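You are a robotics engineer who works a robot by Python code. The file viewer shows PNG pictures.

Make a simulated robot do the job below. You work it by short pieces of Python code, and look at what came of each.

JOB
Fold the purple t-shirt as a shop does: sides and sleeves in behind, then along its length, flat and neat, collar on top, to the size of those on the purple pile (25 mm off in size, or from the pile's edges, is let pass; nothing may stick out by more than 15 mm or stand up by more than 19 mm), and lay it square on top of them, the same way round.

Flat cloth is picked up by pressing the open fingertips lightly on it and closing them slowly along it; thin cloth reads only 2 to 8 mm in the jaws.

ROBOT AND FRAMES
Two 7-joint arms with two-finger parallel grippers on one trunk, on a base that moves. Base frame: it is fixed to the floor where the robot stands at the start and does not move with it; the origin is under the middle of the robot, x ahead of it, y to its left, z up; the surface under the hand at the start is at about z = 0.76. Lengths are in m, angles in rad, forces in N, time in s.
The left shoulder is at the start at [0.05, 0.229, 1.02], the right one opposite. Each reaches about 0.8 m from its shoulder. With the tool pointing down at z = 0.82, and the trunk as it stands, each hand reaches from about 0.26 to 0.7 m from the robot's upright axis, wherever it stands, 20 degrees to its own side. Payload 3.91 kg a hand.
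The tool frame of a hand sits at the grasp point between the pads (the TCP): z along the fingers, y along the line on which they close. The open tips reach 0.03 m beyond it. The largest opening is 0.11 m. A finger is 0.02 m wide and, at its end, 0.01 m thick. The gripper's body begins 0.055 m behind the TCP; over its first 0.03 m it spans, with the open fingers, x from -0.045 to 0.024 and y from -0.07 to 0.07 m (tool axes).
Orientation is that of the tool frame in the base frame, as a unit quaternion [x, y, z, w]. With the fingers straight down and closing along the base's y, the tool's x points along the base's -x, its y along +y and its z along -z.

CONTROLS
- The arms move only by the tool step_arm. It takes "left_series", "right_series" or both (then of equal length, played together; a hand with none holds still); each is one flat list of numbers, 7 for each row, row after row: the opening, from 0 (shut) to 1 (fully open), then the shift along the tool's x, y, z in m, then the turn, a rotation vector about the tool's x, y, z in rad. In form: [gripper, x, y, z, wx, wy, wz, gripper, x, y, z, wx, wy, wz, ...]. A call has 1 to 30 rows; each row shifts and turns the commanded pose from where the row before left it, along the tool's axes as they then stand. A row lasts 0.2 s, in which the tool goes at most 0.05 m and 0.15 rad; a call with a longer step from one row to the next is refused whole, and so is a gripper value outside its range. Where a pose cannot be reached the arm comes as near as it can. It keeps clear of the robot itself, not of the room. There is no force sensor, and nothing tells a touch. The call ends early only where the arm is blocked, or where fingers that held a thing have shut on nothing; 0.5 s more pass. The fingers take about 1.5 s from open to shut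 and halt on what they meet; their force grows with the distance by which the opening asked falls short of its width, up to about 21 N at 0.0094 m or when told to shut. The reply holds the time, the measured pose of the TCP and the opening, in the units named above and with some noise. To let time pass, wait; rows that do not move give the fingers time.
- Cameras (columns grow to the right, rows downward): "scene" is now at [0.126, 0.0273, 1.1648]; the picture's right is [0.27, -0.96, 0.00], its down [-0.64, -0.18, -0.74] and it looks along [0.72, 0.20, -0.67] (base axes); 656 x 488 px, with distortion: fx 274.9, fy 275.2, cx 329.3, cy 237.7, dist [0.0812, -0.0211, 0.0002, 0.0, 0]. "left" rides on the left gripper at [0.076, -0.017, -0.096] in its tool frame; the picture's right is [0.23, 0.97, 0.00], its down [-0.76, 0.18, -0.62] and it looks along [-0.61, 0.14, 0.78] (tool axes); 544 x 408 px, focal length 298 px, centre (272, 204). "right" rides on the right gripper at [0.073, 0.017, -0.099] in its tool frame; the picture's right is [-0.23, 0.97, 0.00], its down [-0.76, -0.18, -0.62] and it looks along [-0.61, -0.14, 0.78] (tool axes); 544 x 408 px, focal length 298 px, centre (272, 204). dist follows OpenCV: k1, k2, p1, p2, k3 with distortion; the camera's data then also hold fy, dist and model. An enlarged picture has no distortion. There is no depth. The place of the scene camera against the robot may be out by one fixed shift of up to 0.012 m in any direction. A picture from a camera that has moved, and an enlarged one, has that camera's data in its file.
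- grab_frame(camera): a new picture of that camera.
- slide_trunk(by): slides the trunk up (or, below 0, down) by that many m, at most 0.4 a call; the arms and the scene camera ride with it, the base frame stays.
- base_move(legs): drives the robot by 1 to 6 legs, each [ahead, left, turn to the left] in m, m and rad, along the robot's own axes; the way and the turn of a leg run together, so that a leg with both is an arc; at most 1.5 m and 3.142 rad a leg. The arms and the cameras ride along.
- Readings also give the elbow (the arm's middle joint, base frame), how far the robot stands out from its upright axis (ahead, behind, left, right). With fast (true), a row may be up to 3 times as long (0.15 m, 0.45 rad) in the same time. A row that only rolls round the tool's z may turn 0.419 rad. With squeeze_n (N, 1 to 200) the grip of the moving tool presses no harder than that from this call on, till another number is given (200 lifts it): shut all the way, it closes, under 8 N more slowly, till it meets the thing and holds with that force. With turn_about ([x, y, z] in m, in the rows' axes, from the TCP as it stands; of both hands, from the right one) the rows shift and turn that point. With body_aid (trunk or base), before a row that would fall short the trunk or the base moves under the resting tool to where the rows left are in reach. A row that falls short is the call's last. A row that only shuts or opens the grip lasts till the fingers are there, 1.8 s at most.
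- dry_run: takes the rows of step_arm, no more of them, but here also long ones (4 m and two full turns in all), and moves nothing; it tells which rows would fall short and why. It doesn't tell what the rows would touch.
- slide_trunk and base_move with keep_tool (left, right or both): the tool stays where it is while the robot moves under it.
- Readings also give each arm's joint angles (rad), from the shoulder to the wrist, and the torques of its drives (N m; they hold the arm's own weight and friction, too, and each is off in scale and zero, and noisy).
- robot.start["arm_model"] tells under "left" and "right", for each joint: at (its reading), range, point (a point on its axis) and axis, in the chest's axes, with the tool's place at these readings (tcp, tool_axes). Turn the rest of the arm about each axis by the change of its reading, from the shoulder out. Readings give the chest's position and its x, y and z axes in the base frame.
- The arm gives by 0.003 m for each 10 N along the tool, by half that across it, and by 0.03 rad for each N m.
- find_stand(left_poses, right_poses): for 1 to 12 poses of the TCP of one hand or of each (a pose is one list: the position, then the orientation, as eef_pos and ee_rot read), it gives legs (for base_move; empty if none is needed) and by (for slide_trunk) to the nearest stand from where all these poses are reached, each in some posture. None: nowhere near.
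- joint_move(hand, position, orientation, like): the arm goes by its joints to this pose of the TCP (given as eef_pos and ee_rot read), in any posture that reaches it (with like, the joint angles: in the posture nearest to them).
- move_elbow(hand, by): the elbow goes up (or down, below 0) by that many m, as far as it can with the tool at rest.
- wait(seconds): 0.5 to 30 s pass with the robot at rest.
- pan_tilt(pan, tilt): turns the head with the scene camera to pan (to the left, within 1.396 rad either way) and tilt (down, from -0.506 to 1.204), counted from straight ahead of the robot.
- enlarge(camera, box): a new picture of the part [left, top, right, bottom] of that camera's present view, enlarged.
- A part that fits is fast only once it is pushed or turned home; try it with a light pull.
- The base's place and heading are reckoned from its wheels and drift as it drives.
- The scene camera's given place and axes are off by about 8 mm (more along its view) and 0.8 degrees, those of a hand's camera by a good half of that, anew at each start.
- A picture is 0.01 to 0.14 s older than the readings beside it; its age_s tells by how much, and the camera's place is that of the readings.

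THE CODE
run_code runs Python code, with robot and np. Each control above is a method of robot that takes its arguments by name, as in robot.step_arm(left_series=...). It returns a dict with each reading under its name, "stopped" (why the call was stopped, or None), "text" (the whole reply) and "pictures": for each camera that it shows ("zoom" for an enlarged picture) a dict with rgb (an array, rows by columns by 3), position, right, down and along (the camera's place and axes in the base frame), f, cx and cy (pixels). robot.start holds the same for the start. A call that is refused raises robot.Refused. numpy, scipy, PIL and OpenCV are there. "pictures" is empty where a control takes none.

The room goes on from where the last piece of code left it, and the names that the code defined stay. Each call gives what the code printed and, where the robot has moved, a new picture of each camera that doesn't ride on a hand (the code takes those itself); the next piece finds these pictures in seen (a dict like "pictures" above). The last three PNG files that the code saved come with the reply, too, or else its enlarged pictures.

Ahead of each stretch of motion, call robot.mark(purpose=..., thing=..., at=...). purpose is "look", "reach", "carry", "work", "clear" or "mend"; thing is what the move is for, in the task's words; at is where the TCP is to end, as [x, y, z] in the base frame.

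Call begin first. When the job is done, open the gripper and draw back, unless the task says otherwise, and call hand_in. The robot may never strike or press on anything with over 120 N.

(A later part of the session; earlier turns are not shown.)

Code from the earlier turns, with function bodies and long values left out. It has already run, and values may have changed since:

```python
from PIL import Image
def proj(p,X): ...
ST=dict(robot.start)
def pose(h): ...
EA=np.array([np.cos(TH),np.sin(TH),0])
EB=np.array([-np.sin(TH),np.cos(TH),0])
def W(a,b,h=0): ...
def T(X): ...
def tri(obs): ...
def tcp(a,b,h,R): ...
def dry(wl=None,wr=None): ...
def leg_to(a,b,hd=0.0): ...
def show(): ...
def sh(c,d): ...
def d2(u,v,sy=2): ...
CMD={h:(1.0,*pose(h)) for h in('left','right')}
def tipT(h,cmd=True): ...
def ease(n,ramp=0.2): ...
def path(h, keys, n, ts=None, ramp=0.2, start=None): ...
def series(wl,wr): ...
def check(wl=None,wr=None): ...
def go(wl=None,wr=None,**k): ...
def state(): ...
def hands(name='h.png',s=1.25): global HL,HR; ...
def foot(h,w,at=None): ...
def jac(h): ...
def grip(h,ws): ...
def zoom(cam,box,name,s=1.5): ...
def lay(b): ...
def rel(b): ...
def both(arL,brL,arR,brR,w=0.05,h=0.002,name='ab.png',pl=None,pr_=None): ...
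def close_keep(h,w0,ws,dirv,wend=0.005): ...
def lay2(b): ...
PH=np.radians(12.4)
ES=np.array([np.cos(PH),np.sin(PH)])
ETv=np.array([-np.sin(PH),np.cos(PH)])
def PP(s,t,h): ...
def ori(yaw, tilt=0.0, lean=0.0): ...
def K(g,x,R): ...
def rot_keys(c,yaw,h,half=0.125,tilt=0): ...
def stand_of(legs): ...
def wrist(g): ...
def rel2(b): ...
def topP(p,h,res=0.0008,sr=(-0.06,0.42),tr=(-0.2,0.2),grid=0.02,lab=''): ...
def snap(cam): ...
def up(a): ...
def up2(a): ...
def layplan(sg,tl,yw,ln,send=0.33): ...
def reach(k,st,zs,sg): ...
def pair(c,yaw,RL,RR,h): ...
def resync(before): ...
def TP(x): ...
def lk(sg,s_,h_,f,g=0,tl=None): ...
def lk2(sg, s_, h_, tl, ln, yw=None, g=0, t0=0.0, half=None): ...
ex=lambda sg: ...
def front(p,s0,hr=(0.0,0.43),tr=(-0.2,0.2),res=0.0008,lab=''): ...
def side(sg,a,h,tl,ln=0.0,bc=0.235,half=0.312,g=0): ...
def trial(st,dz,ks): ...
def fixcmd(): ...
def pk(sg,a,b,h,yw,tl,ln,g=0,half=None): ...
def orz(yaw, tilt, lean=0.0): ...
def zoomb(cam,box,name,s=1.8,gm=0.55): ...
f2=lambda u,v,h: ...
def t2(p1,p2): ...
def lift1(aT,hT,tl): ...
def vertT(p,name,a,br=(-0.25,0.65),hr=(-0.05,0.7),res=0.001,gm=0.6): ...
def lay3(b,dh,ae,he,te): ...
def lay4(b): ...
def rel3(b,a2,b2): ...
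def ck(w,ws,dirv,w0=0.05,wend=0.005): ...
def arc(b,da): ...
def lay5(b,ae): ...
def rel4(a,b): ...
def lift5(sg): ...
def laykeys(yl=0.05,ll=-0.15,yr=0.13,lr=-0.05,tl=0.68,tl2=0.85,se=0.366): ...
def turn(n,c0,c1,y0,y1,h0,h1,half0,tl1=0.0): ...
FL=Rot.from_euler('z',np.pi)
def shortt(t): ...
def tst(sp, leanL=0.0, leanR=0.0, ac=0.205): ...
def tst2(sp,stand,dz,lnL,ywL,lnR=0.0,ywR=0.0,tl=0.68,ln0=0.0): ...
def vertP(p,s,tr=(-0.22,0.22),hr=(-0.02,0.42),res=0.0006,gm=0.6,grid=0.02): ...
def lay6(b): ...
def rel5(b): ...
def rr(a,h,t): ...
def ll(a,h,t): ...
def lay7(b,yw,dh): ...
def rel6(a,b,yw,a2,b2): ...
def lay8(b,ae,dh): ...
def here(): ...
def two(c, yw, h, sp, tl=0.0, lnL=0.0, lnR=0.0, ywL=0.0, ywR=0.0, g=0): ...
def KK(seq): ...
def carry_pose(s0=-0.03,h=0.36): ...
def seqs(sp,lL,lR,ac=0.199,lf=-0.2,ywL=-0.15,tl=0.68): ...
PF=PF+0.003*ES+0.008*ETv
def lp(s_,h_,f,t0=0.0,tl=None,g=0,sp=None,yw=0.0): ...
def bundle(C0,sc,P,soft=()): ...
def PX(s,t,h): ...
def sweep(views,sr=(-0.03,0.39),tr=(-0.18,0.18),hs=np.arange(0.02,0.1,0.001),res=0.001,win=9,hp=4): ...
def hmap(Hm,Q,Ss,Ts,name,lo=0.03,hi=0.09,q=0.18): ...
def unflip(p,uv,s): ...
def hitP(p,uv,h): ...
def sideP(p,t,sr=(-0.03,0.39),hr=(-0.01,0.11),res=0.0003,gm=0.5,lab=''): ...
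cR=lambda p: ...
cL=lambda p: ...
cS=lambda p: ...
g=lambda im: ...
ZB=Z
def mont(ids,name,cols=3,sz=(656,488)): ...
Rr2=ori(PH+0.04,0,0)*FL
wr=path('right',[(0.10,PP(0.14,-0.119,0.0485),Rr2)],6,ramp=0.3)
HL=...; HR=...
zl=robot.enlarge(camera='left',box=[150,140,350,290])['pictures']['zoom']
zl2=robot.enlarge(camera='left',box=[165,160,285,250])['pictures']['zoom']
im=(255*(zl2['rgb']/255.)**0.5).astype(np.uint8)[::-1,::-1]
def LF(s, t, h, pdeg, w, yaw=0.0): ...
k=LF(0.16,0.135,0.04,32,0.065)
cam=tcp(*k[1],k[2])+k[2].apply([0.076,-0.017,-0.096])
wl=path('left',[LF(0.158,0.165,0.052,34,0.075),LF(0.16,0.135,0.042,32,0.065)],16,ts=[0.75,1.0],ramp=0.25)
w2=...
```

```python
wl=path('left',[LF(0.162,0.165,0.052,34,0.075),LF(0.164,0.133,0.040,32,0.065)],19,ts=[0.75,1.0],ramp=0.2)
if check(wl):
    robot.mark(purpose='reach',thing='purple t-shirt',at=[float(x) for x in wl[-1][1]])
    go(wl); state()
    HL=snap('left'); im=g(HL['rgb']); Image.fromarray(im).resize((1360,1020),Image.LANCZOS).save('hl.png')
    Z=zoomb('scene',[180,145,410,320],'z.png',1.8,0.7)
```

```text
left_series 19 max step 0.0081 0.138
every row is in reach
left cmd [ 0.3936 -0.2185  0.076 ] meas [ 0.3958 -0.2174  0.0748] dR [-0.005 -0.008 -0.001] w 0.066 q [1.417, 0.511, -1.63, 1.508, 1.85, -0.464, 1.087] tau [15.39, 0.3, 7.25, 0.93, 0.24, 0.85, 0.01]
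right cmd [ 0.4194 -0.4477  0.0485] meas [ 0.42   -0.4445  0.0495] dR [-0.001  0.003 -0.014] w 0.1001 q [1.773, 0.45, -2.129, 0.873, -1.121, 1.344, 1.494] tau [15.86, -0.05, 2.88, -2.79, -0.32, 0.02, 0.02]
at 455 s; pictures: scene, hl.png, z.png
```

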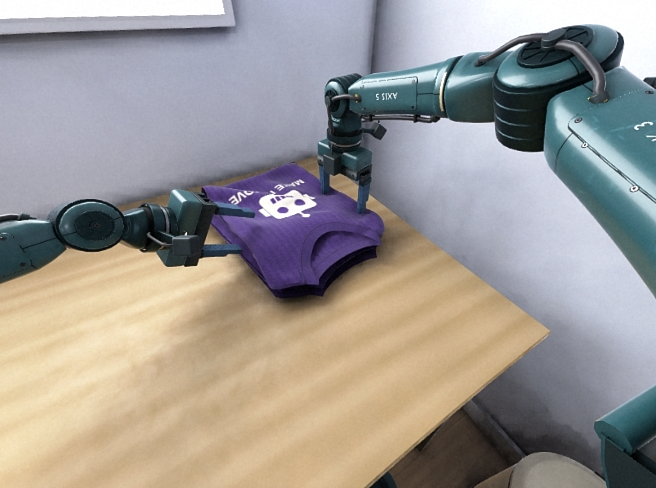

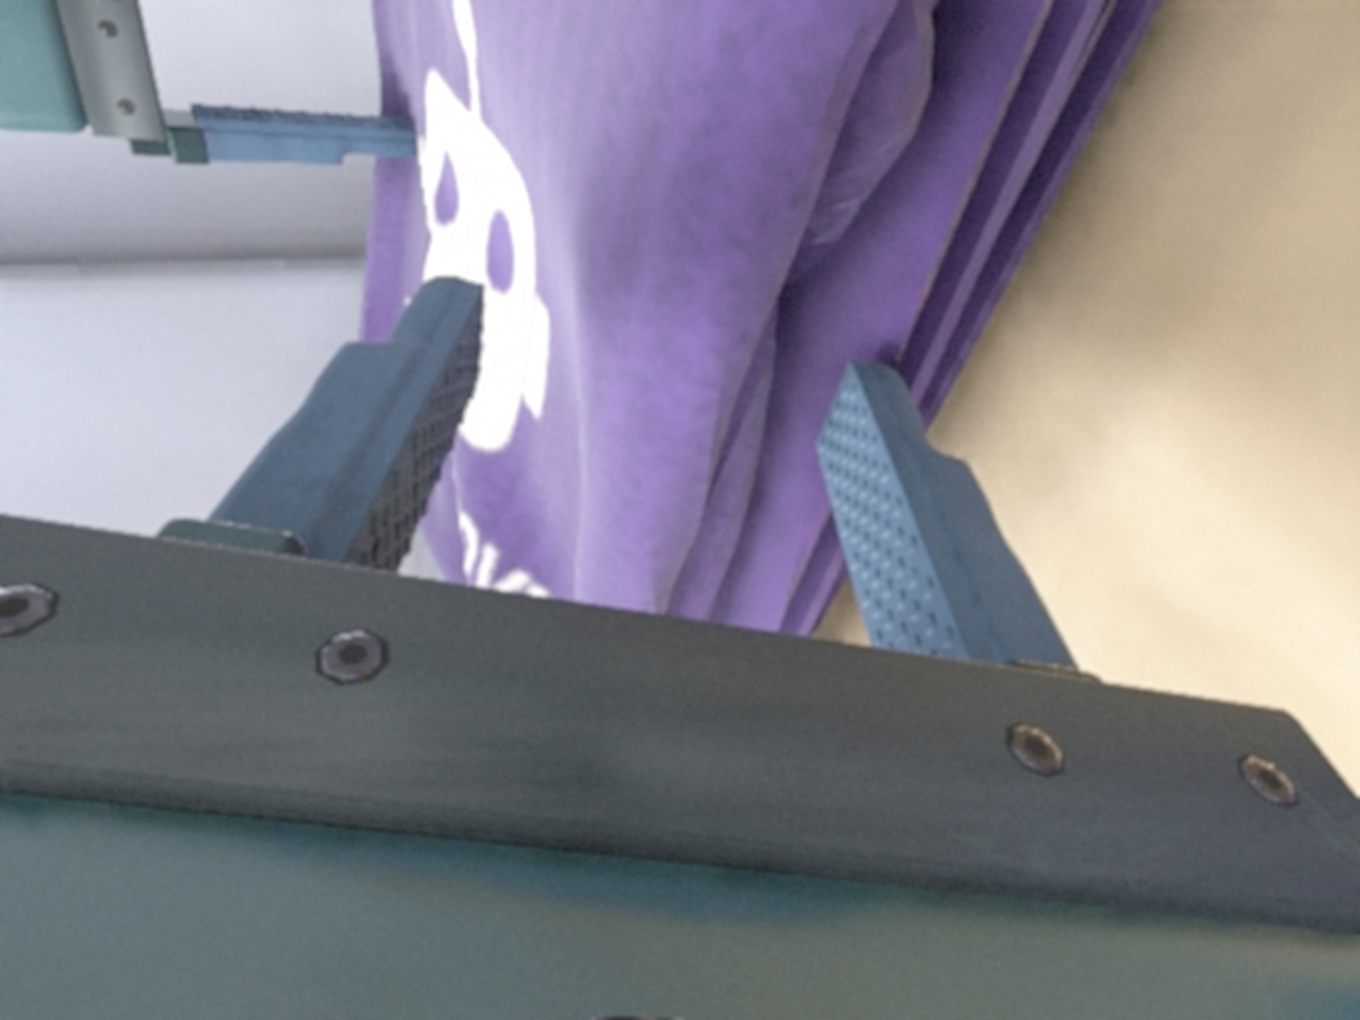

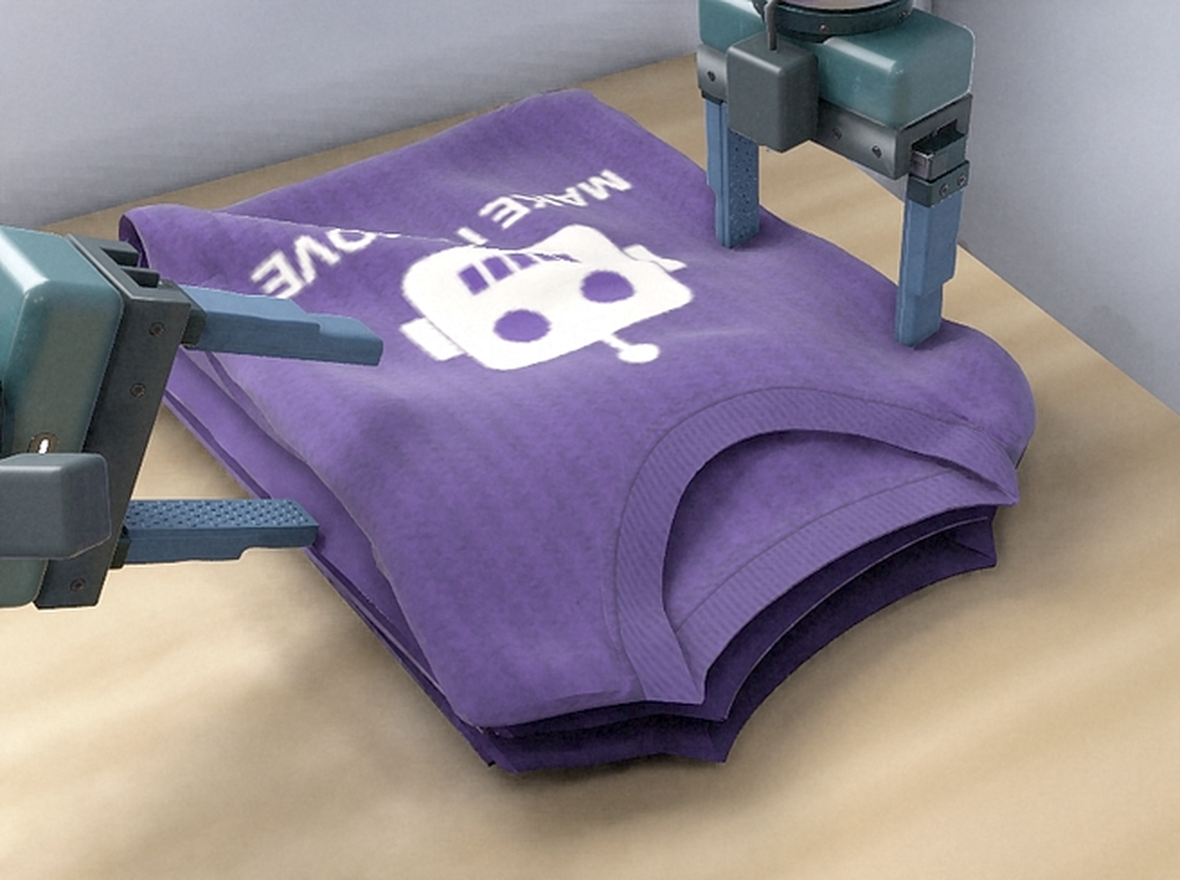

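```python
wl=path('left',[LF(0.164,0.120,0.0365,33,0.065)],4,ramp=0.3)
robot.mark(purpose='reach',thing='purple t-shirt',at=[float(x) for x in wl[-1][1]])
go(wl); state()
def lv(name='hl.png',s=2.5):
    global HL
    HL=snap('left'); im=np.rot90(g(HL['rgb']),-1); Image.fromarray(np.ascontiguousarray(im)).resize((int(im.shape[1]*s),int(im.shape[0]*s)),Image.LANCZOS).save(name)
lv()
```

```text
left cmd [ 0.3965 -0.2318  0.0721] meas [ 0.3987 -0.2286  0.0707] dR [-0.014 -0.008  0.004] w 0.0663 q [1.429, 0.466, -1.642, 1.466, 1.834, -0.482, 1.11] tau [14.27, -1.19, 7.86, 0.81, 0.41, 1.12, -0.06]
right cmd [ 0.4194 -0.4477  0.0485] meas [ 0.4198 -0.446   0.049 ] dR [-0.001  0.003 -0.011] w 0.1001 q [1.773, 0.454, -2.131, 0.874, -1.122, 1.342, 1.494] tau [17.2, -1.63, 4.02, -1.85, 0.31, -0.01, 0.02]
at 457 s; pictures: scene, hl.png
```

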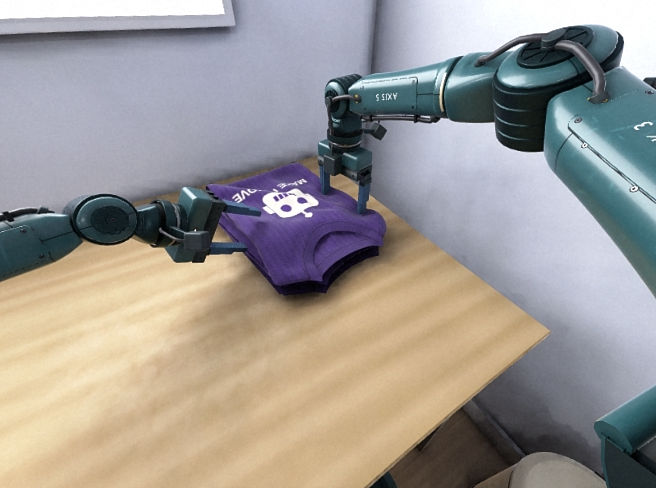

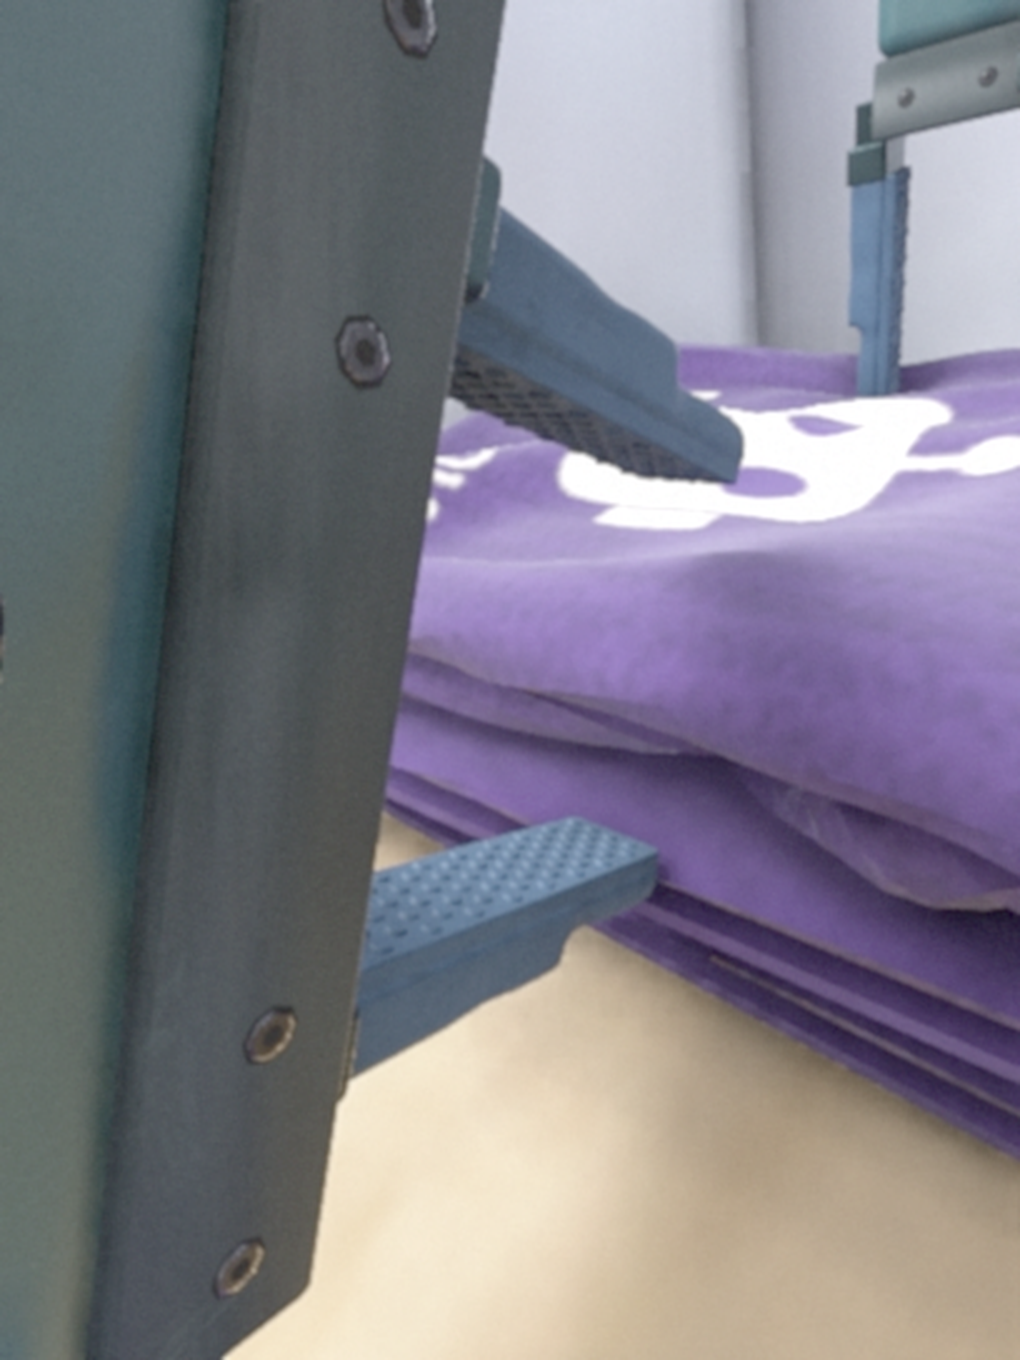

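```python
Zp=Z; Z=zoomb('scene',[180,145,410,320],'z.png',1.8,0.7)
HRp=HR; HR=snap('right')
Image.fromarray(np.hstack([g(topP(cS(ZB),0.012,res=0.0006,lab='448 h=.012')),g(topP(cS(Zp),0.012,res=0.0006,lab='455 h=.012')),g(topP(cS(Z),0.012,res=0.0006,lab='now'))])).save('t.png')
Image.fromarray(np.hstack([g(topP(cR(HRp),0.03,res=0.0004,sr=(0,0.3),tr=(-0.2,0),lab='before')),g(topP(cR(HR),0.03,res=0.0004,sr=(0,0.3),tr=(-0.2,0),lab='after'))])).save('t2.png')
```

```text
at 459 s; pictures: z.png, t2.png
```

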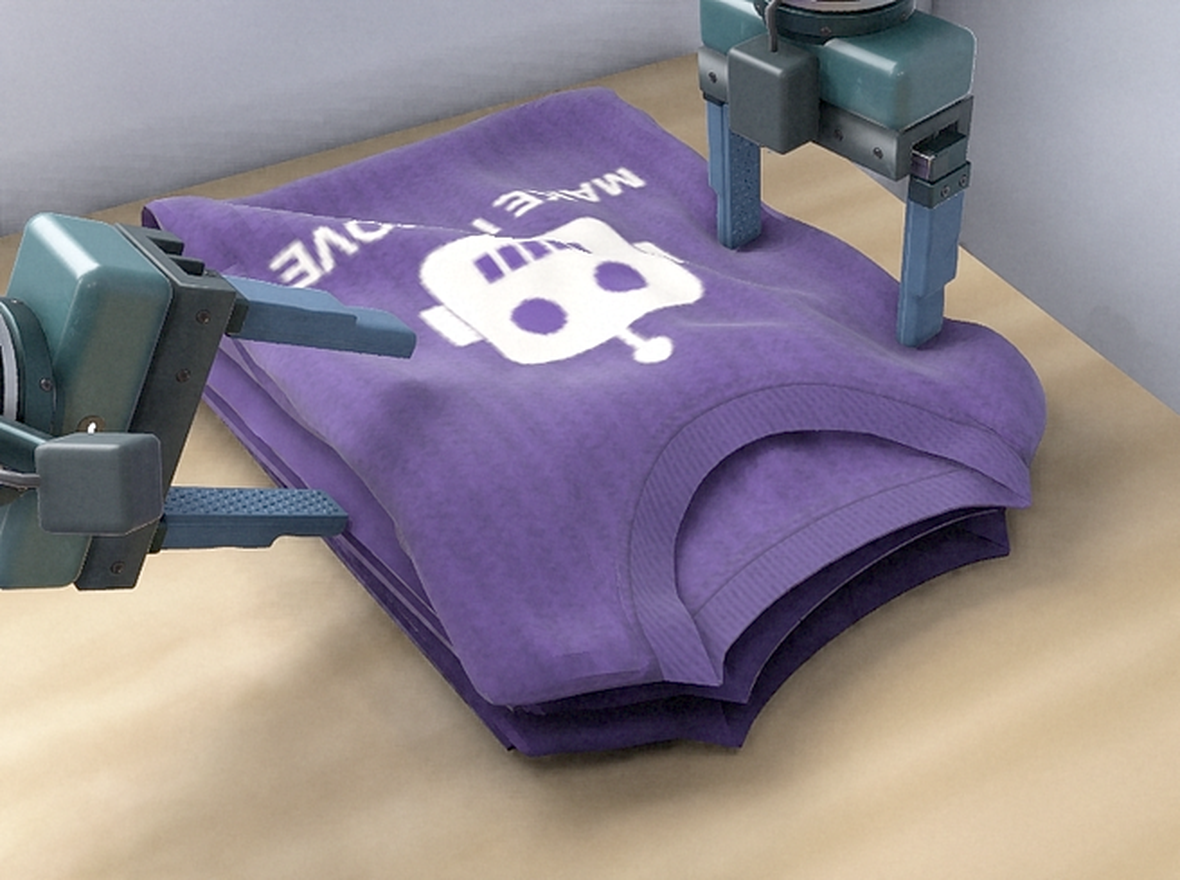

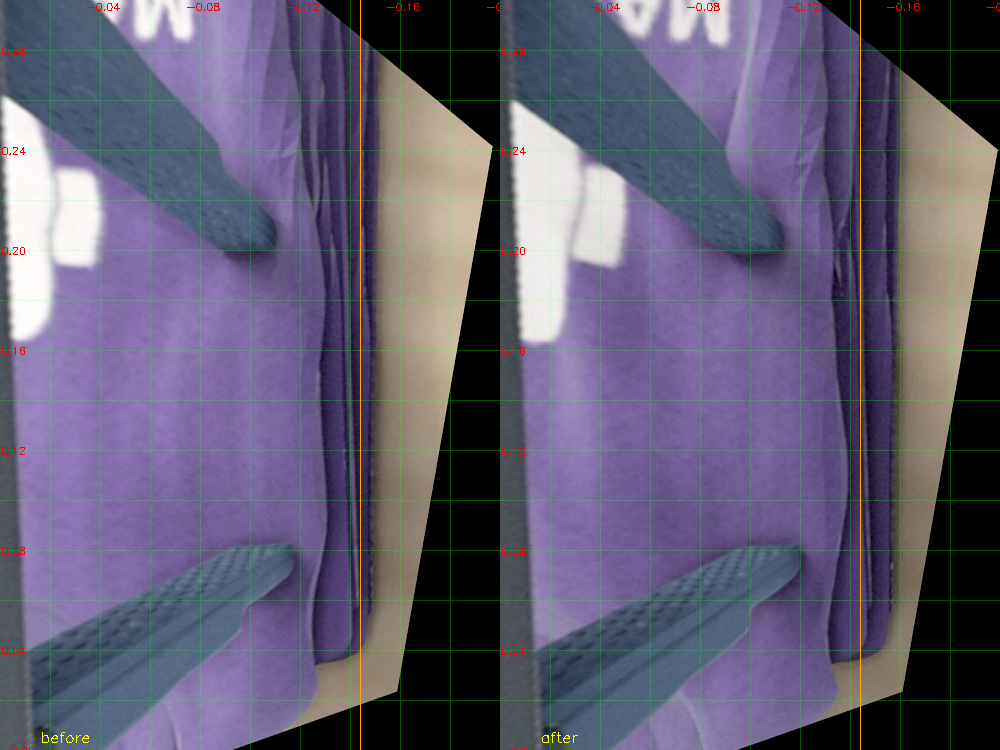

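```python
def zp(p,uv,h,s=1.8): return hitP(cS(p),((uv[0]+0.5)/s-0.5,(uv[1]+0.5)/s-0.5),h)
for n,a,b,h in [('botL',(725,764),(740,748),0.007),('botR',(997,567),(1009,555),0.007),('topL',(725,721),(744,701),0.024),('botLsh',(495,768),(510,751),0.007)]:
    A,B=zp(Zp,a,h),zp(Z,b,h); print(n,A.round(4),B.round(4),(B-A).round(4))
print(TP(T(cS(Zp)['position'])),TP(T(cS(Z)['position'])))
Image.fromarray(np.hstack([g(topP(cS(ZB),0.025,res=0.0006,lab='448 h=.025')),g(topP(cS(Z),0.025,res=0.0006,lab='now'))])).save('t3.png')
zl=robot.enlarge(camera='left',box=[230,30,450,260])['pictures']['zoom']
im=np.rot90((255*(zl['rgb']/255.)**0.5).astype(np.uint8),-1); Image.fromarray(np.ascontiguousarray(im)).resize((int(im.shape[1]*2.2),int(im.shape[0]*2.2)),Image.LANCZOS).save('zl3.png')
state()
```

```text
botL [-0.0061  0.0687  0.007 ] [-0.0044  0.0602  0.007 ] [ 0.0017 -0.0085  0.    ]
botR [-0.0073 -0.0766  0.007 ] [-0.0061 -0.0854  0.007 ] [ 0.0012 -0.0088 -0.    ]
topL [-0.002   0.0648  0.024 ] [0.0002 0.0541 0.024 ] [ 0.0022 -0.0107  0.    ]
botLsh [0.0469 0.1297 0.007 ] [0.0495 0.1216 0.007 ] [ 0.0026 -0.0081  0.    ]
[-0.23363254  0.26123776  0.41236584] [-0.23353983  0.26120407  0.41236299]
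left cmd [ 0.3965 -0.2318  0.0721] meas [ 0.3987 -0.2286  0.0707] dR [-0.014 -0.008  0.004] w 0.0663 q [1.429, 0.466, -1.642, 1.466, 1.834, -0.482, 1.11] tau [14.27, -1.19, 7.86, 0.81, 0.41, 1.12, -0.06]
right cmd [ 0.4194 -0.4477  0.0485] meas [ 0.4198 -0.446   0.049 ] dR [-0.001  0.003 -0.011] w 0.1001 q [1.773, 0.454, -2.131, 0.874, -1.122, 1.342, 1.494] tau [17.2, -1.63, 4.02, -1.85, 0.31, -0.01, 0.02]
at 459 s; pictures: t3.png, zl3.png
```

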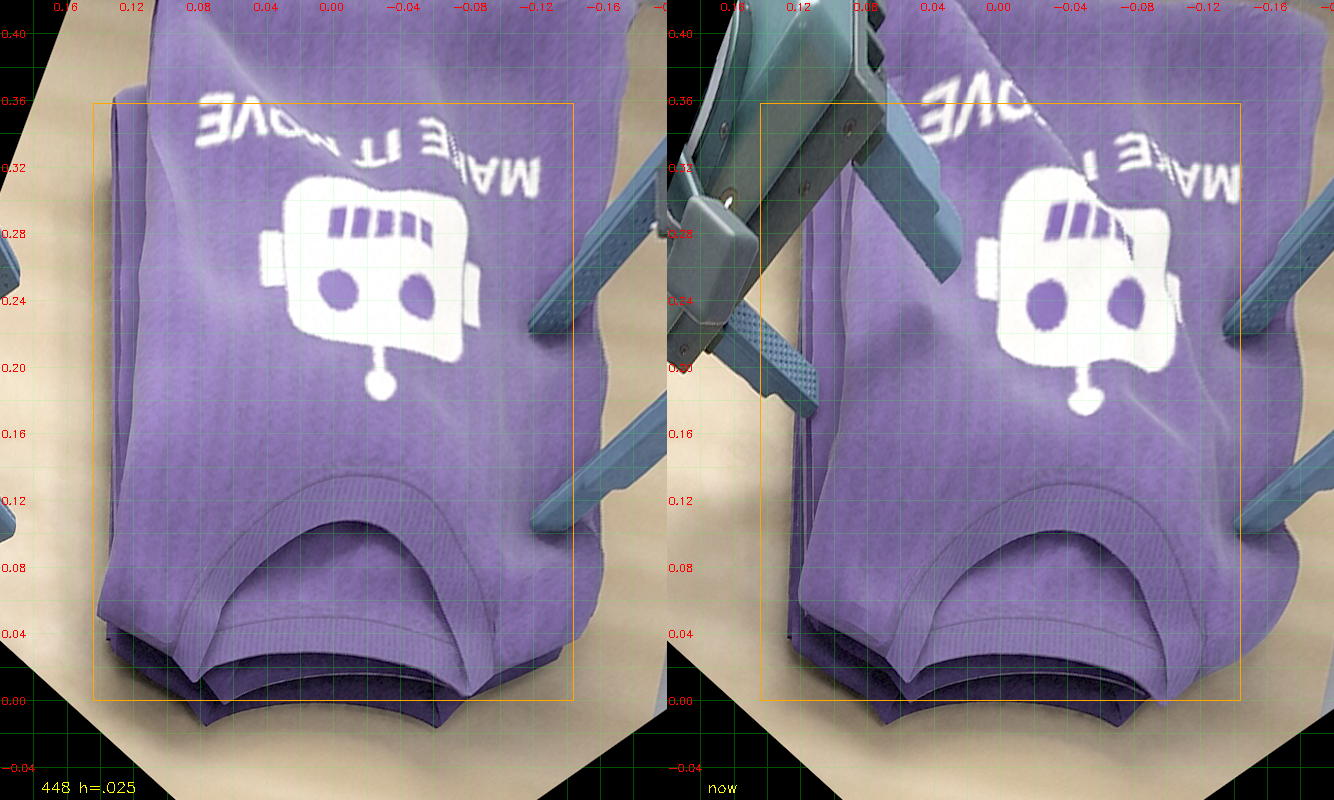

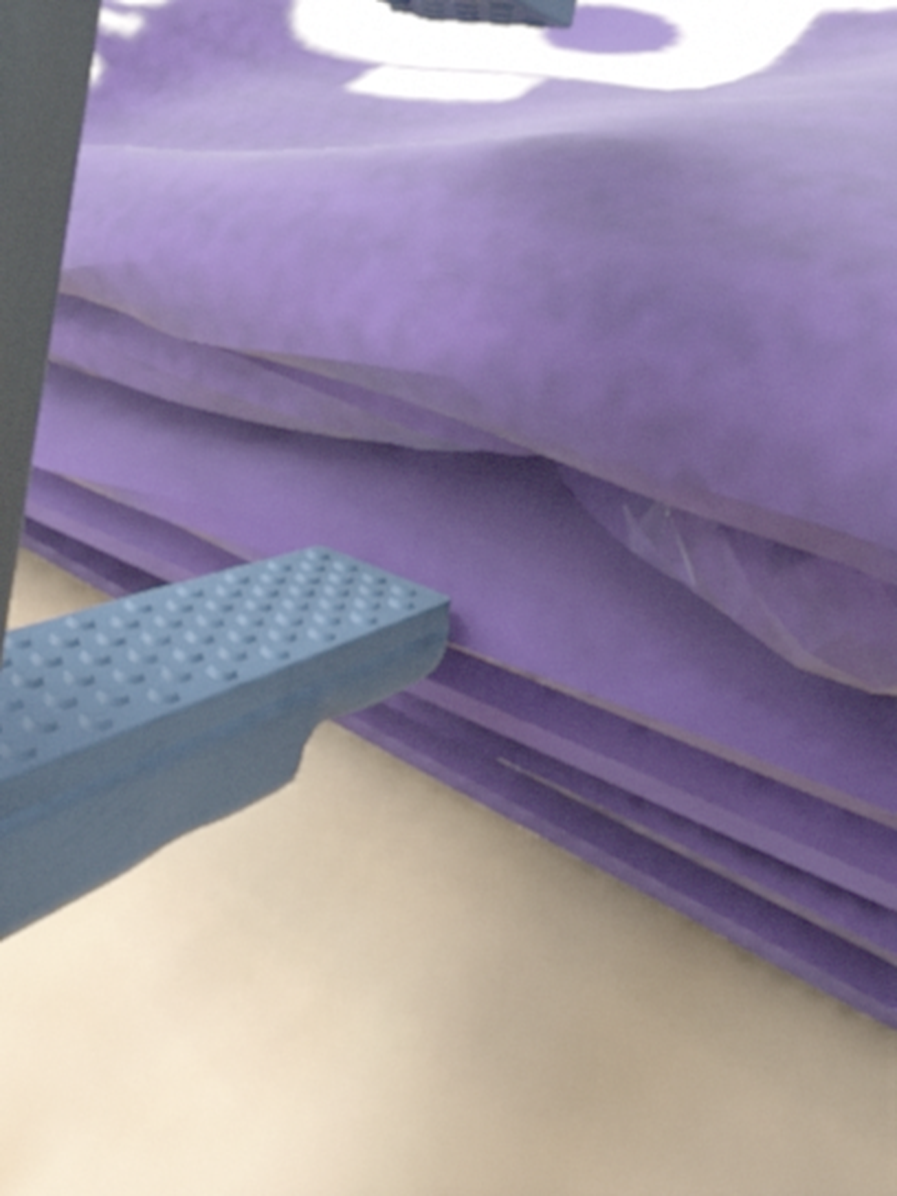

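```python
dP=0.002*ES-0.0105*ETv
PF_old=PF.copy(); PF=PF+dP
sh=dP[0]*EA+dP[1]*EB
C1=dict(cL(zl2)); C1['position']=C1['position']+sh; C2=cL(zl)
def unrot(p,uv,s): # picture turned by rot90(-1)
    H_,W_=p['rgb'].shape[:2]; x=(uv[0]+0.5)/s-0.5; y=(uv[1]+0.5)/s-0.5; return (y,H_-1-x)
for n,a,b in [('kink',(505,722),(630,540)),('kink2',(520,670),(625,510)),('cr',(720,790),(692,583)),('bot',(820,822),(800,667)),('bot2',(930,822),(870,692))]:
    X,e=tri([(C1,np.array(unflip(zl2,a,2.6))),(C2,np.array(unrot(zl,b,2.2)))]); print(n,TP(T(X)).round(4),e)
p_,R_=pose('left'); w=ST['left_gripper_width']
for q in [(0.01,w/2,0.03),(-0.01,w/2,0.03),(0.01,w/2+0.01,0.03)]:
    X=p_+R_.apply(q); uv=proj(C2,X); H_=zl['rgb'].shape[0]; print(q,TP(T(X)).round(4),((H_-1-uv[1]+0.5)*2.2).round(),((uv[0]+0.5)*2.2).round())
for n,uv in dict(e1=(450,645),e2=(700,745),e3=(245,555)).items(): print(n,[hitP(C2,unrot(zl,uv,2.2),h).round(4) for h in(0.03,0.035)])
for n,uv in dict(hem1=(200,405),hem2=(420,450),hem3=(540,455)).items(): print(n,[hitP(C2,unrot(zl,uv,2.2),h).round(4) for h in(0.04,0.045,0.05)])
```

```text
kink [0.1404 0.1146 0.0458] [array([-13.1,  -6.6]), array([-5.9,  8.5])]
kink2 [0.1403 0.1142 0.0495] [array([-8.6, -4.6]), array([-4. ,  5.6])]
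cr [0.1292 0.1177 0.0443] [array([3.9, 1.9]), array([ 1.9, -2.6])]
bot [0.1198 0.1211 0.0426] [array([-15.1,  -5.3]), array([-6.8, 10.8])]
bot2 [0.1131 0.1216 0.0433] [array([-15.1,  -4.6]), array([-6.9, 11.4])]
(0.01, 0.03315, 0.03) [0.155  0.1283 0.0431] 445.0 578.0
(-0.01, 0.03315, 0.03) [0.175  0.1284 0.0432] 309.0 523.0
(0.01, 0.04315, 0.03) [0.155  0.1339 0.0348] 428.0 656.0
e1 [array([0.1559, 0.1281, 0.03  ]), array([0.1534, 0.1314, 0.035 ])]
e2 [array([0.1252, 0.1269, 0.03  ]), array([0.124 , 0.1303, 0.035 ])]
e3 [array([0.1894, 0.128 , 0.03  ]), array([0.1855, 0.1314, 0.035 ])]
hem1 [array([0.2082, 0.1126, 0.04  ]), array([0.203, 0.117, 0.045]), array([0.1978, 0.1213, 0.05  ])]
hem2 [array([0.1716, 0.1071, 0.04  ]), array([0.1681, 0.1118, 0.045 ]), array([0.1646, 0.1164, 0.05  ])]
hem3 [array([0.1565, 0.1011, 0.04  ]), array([0.1537, 0.1061, 0.045 ]), array([0.1509, 0.111 , 0.05  ])]
at 459 s; pictures: none, as the robot has not moved
```

```python
print(TP(T(CMD['left'][1]+CMD['left'][2].apply([0,0.0425,0.03]))))
wl=path('left',[LF(0.160,0.137,0.043,36,0.065),LF(0.158,0.132,0.049,40,0.065),LF(0.157,0.1245,0.047,42,0.065),LF(0.157,0.1235,0.042,42,0.065)],10,ts=[0.22,0.45,0.7,1.0],ramp=0.15)
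for w_ in wl: print(TP(T(w_[1]+w_[2].apply([0,0.0425,0.03]))).round(4))
if check(wl):
    robot.mark(purpose='mend',thing='purple t-shirt',at=[float(x) for x in wl[-1][1]])
    go(wl); state(); lv(); Zq=zoomb('scene',[180,145,410,320],'z.png',1.8,0.7)
def lfpos(cmd=False):
    p_,R_=(CMD['left'][1:] if cmd else pose('left')); w=CMD['left'][0]*0.11 if cmd else ST['left_gripper_width']
    return TP(T(p_+R_.apply([0,w/2+0.01,0.03]))).round(4)
print(lfpos(True),lfpos())
```

```text
[0.162  0.1305 0.0365]
[0.1614 0.1331 0.0382]
[0.1603 0.1363 0.0415]
[0.1597 0.1368 0.0447]
[0.1586 0.1338 0.048 ]
[0.1577 0.1303 0.049 ]
[0.1571 0.1261 0.048 ]
[0.157  0.1244 0.0467]
[0.157  0.1238 0.045 ]
[0.157  0.1235 0.043 ]
[0.157  0.1235 0.042 ]
left_series 10 max step 0.0059 0.034
every row is in reach
left cmd [ 0.3943 -0.2448  0.0736] meas [ 0.3968 -0.2444  0.0726] dR [-0.001 -0.006 -0.002] w 0.066 q [1.539, 0.361, -1.724, 1.4, 1.81, -0.588, 1.244] tau [14.82, 0.48, 7.12, -0.35, 0.23, 0.57, -0.09]
right cmd [ 0.4194 -0.4477  0.0485] meas [ 0.4197 -0.4462  0.0498] dR [-0.001  0.003 -0.011] w 0.1001 q [1.772, 0.452, -2.131, 0.874, -1.122, 1.342, 1.494] tau [16.2, -1.18, 3.52, -1.81, 0.26, -0.12, 0.05]
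[0.157  0.1235 0.042 ] [0.1595 0.1238 0.0407]
at 461 s; pictures: scene, hl.png, z.png
```

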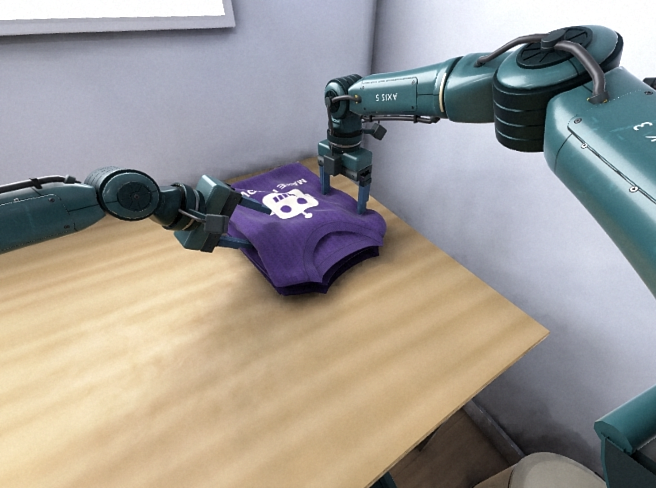

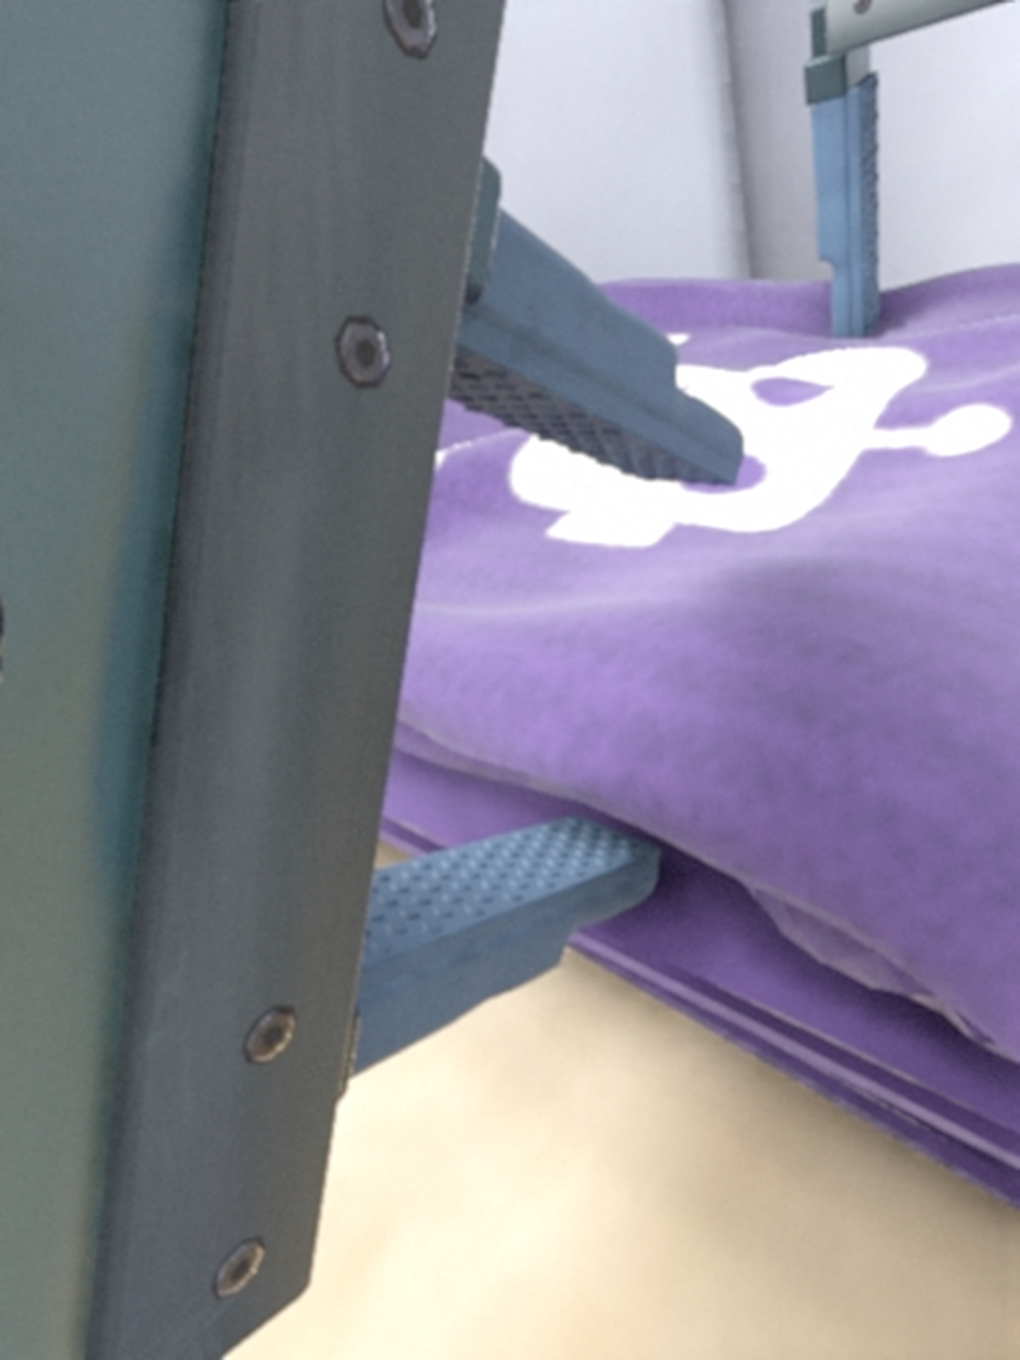

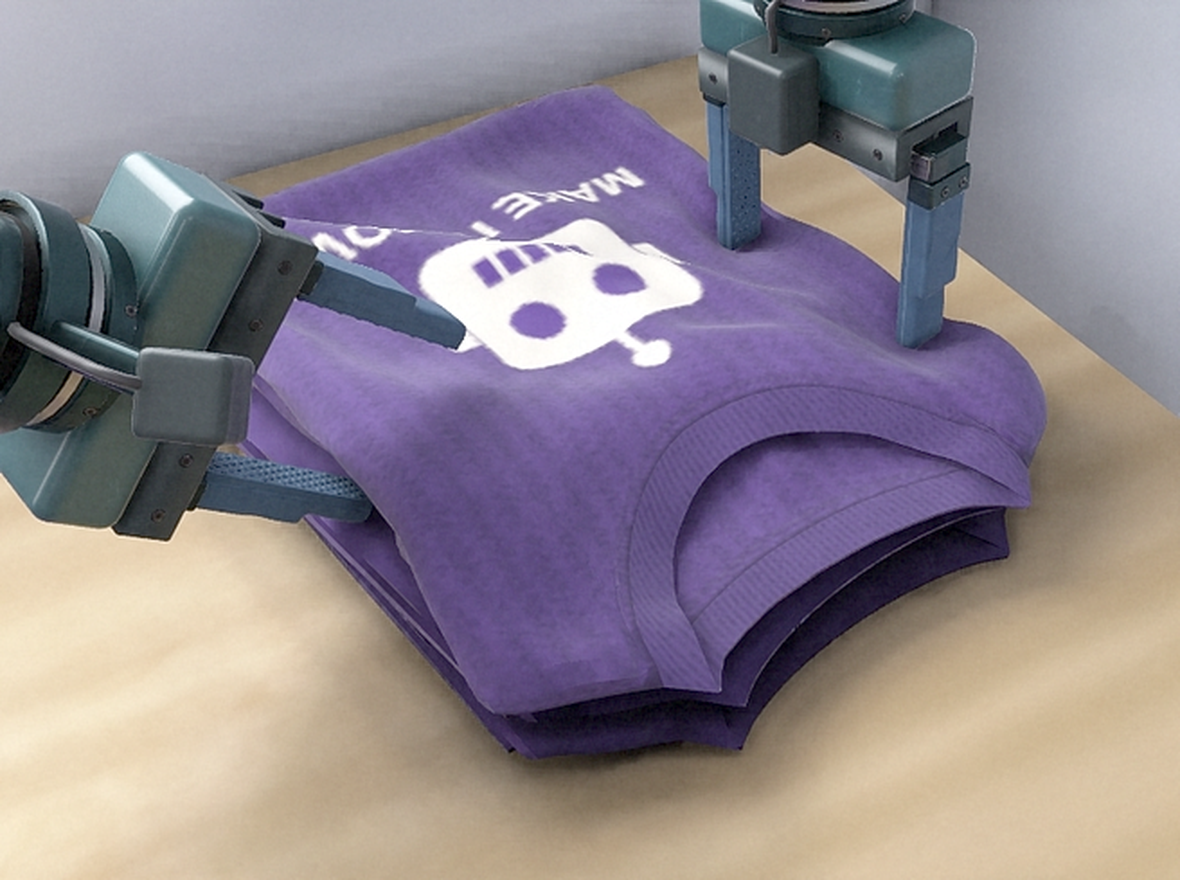

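```python
wl=path('left',[LF(0.157,0.1235,0.040,42,0.065)],2)
robot.mark(purpose='reach',thing='purple t-shirt',at=[float(x) for x in wl[-1][1]])
go(wl); state(); print(lfpos(True),lfpos())
```

```text
left cmd [ 0.3943 -0.2448  0.0716] meas [ 0.3969 -0.2439  0.071 ] dR [-0.003 -0.005 -0.003] w 0.0657 q [1.536, 0.361, -1.723, 1.396, 1.812, -0.592, 1.241] tau [14.07, 0.48, 6.55, -0.42, 0.13, 0.54, -0.12]
right cmd [ 0.4194 -0.4477  0.0485] meas [ 0.4196 -0.4461  0.0496] dR [ 0.001  0.004 -0.014] w 0.1001 q [1.772, 0.452, -2.131, 0.874, -1.122, 1.34, 1.494] tau [16.31, -1.25, 3.43, -2.05, 0.27, -0.13, 0.05]
[0.157  0.1235 0.04  ] [0.1597 0.1242 0.0392]
at 462 s; pictures: scene
```

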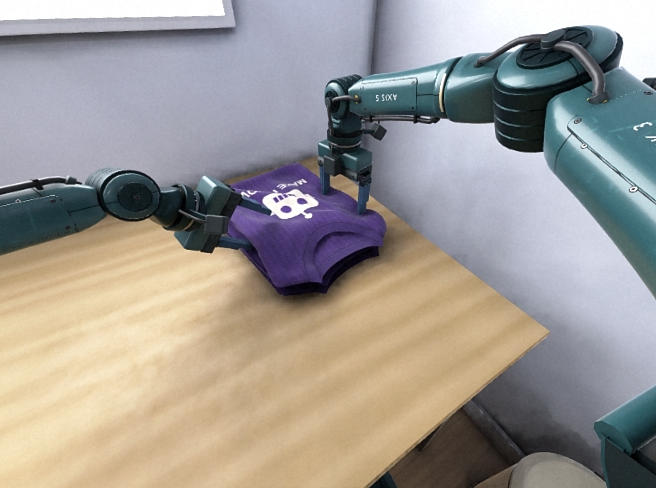

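```python
wl=path('left',[LF(0.157,0.118,0.042,42,0.068),LF(0.157,0.098,0.0425,38,0.072)],8,ts=[0.3,1.0],ramp=0.25)
robot.mark(purpose='work',thing='purple t-shirt',at=[float(x) for x in wl[-1][1]])
go(wl); state(); print(lfpos(True),lfpos()); lv(); Zq=zoomb('scene',[180,145,410,320],'z.png',1.8,0.7)
```

```text
left cmd [ 0.3997 -0.2696  0.0787] meas [ 0.4026 -0.2695  0.077 ] dR [-0.008 -0.007 -0.   ] w 0.0719 q [1.497, 0.307, -1.682, 1.335, 1.815, -0.552, 1.208] tau [15.81, 0.99, 7.12, 0.84, 0.19, 0.83, 0.03]
right cmd [ 0.4194 -0.4477  0.0485] meas [ 0.4197 -0.4462  0.0497] dR [ 0.001  0.004 -0.011] w 0.1001 q [1.772, 0.452, -2.131, 0.874, -1.122, 1.342, 1.494] tau [16.1, -1.23, 3.67, -1.41, 0.29, -0.06, 0.04]
[0.157  0.098  0.0425] [0.1598 0.0978 0.0411]
at 464 s; pictures: scene, hl.png, z.png
```

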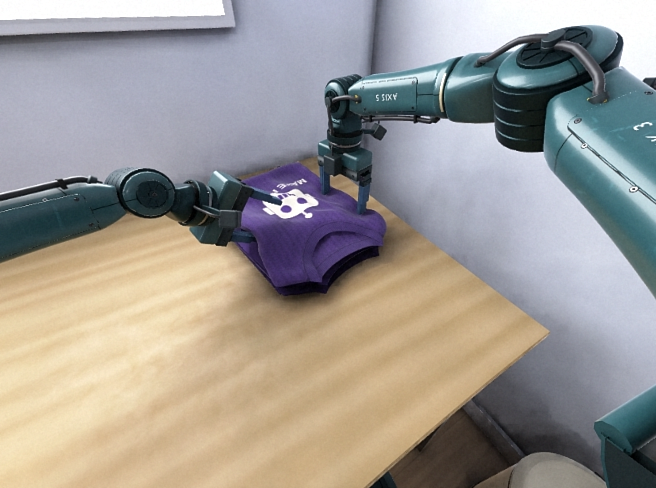

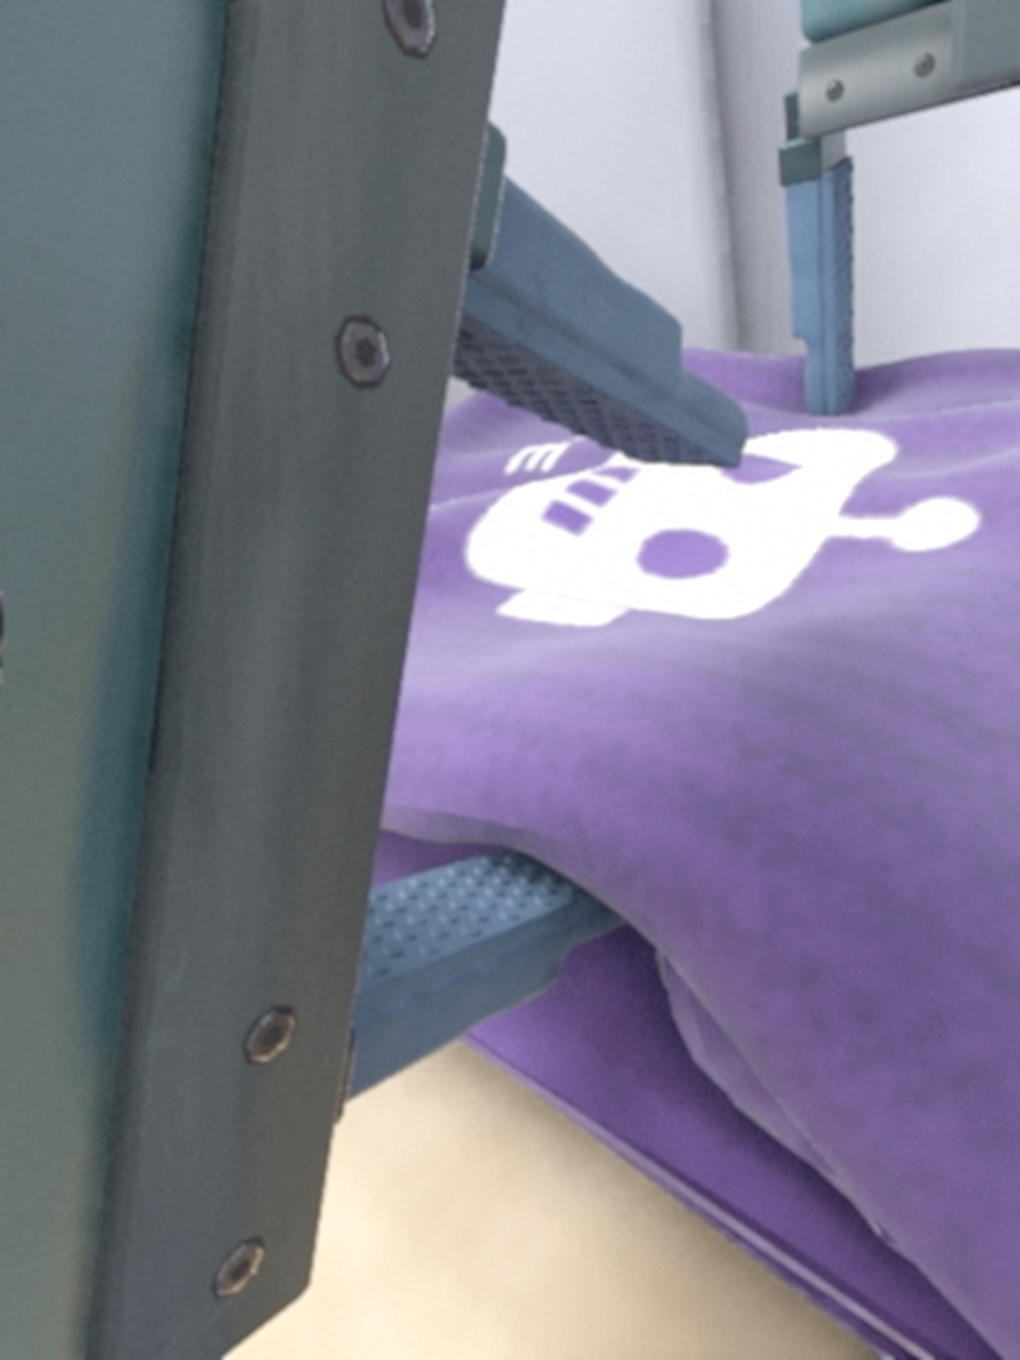

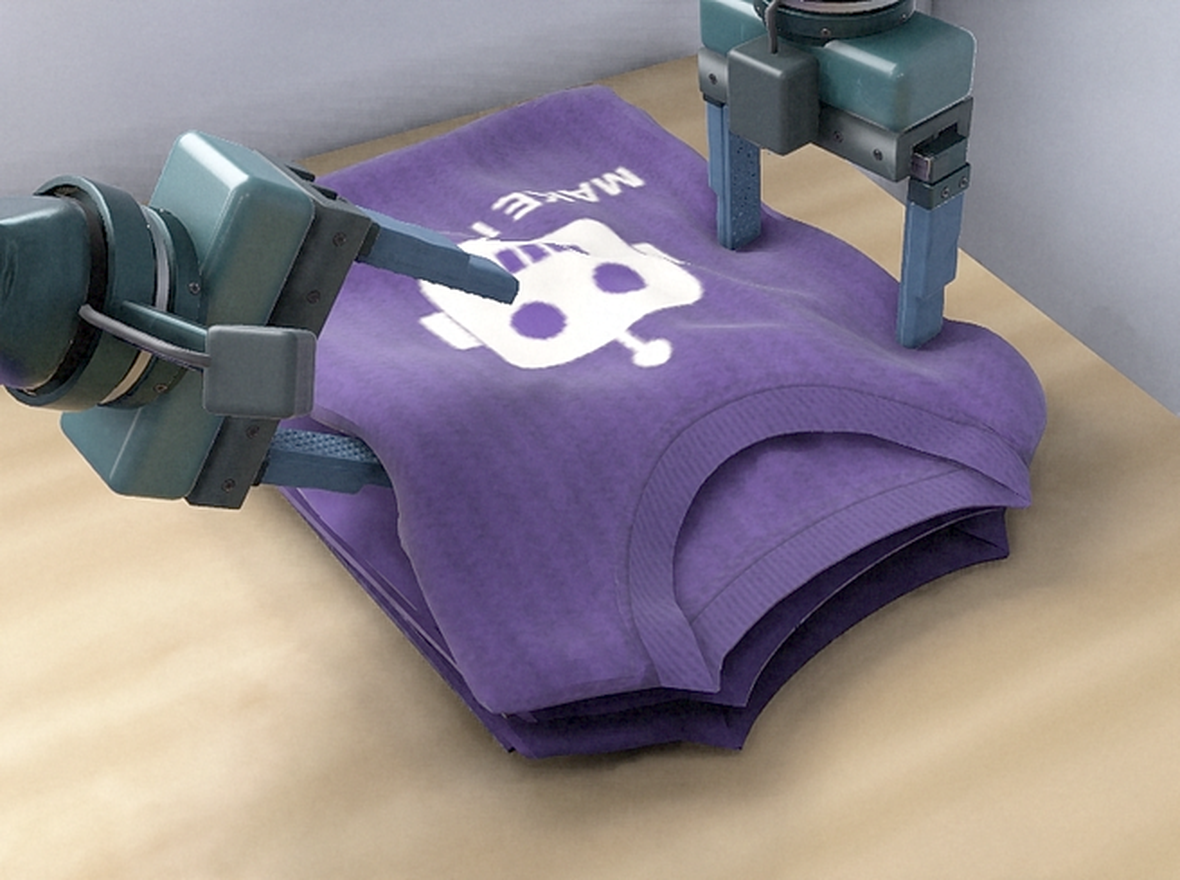

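```python
wl=path('left',[LF(0.157,0.074,0.0432,27,0.072),LF(0.157,0.066,0.055,17,0.068),LF(0.157,0.066,0.078,8,0.06)],14,ts=[0.45,0.7,1.0],ramp=0.2)
for w_ in wl: print(TP(T(w_[1]+w_[2].apply([0,w_[0]*0.055+0.01,0.03]))).round(4),TP(T(w_[1]+w_[2].apply([0,0.07,-0.055]))).round(3))
if check(wl):
    robot.mark(purpose='work',thing='purple t-shirt',at=[float(x) for x in wl[-1][1]])
    go(wl); state(); print(lfpos(True),lfpos()); lv(); Zq=zoomb('scene',[180,145,410,320],'z.png',1.8,0.7)
```

```text
[0.157  0.0959 0.0422] [0.157 0.178 0.075]
[0.157  0.0918 0.0417] [0.157 0.175 0.072]
[0.157  0.0862 0.0415] [0.157 0.17  0.069]
[0.157  0.0813 0.0416] [0.157 0.166 0.066]
[0.157  0.0774 0.0421] [0.157 0.163 0.064]
[0.157  0.0747 0.0428] [0.157 0.161 0.061]
[0.157  0.0724 0.0444] [0.157 0.16  0.058]
[0.157  0.0697 0.0482] [0.157 0.158 0.056]
[0.157  0.0671 0.053 ] [0.157 0.156 0.055]
[0.157  0.065  0.0583] [0.157 0.154 0.055]
[0.157  0.0644 0.0643] [0.157 0.154 0.056]
[0.157  0.0649 0.0708] [0.157 0.154 0.058]
[0.157  0.0656 0.0756] [0.157 0.154 0.059]
[0.157 0.066 0.078] [0.157 0.154 0.06 ]
left_series 14 max step 0.0053 0.058
every row is in reach
left cmd [ 0.4017 -0.2787  0.1176] meas [ 0.4044 -0.2786  0.1161] dR [-0.005 -0.012  0.002] w 0.0592 q [1.042, 0.36, -1.197, 1.388, 2.019, -0.363, 0.592] tau [14.65, -0.38, 6.79, 3.46, 0.44, 0.57, 0.01]
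right cmd [ 0.4194 -0.4477  0.0485] meas [ 0.4198 -0.4463  0.0498] dR [ 0.001  0.004 -0.011] w 0.1001 q [1.772, 0.452, -2.131, 0.874, -1.122, 1.342, 1.494] tau [15.92, -1.14, 3.59, -1.9, 0.29, -0.14, 0.0]
[0.157 0.066 0.078] [0.1597 0.0657 0.0769]
at 467 s; pictures: scene, hl.png, z.png
```

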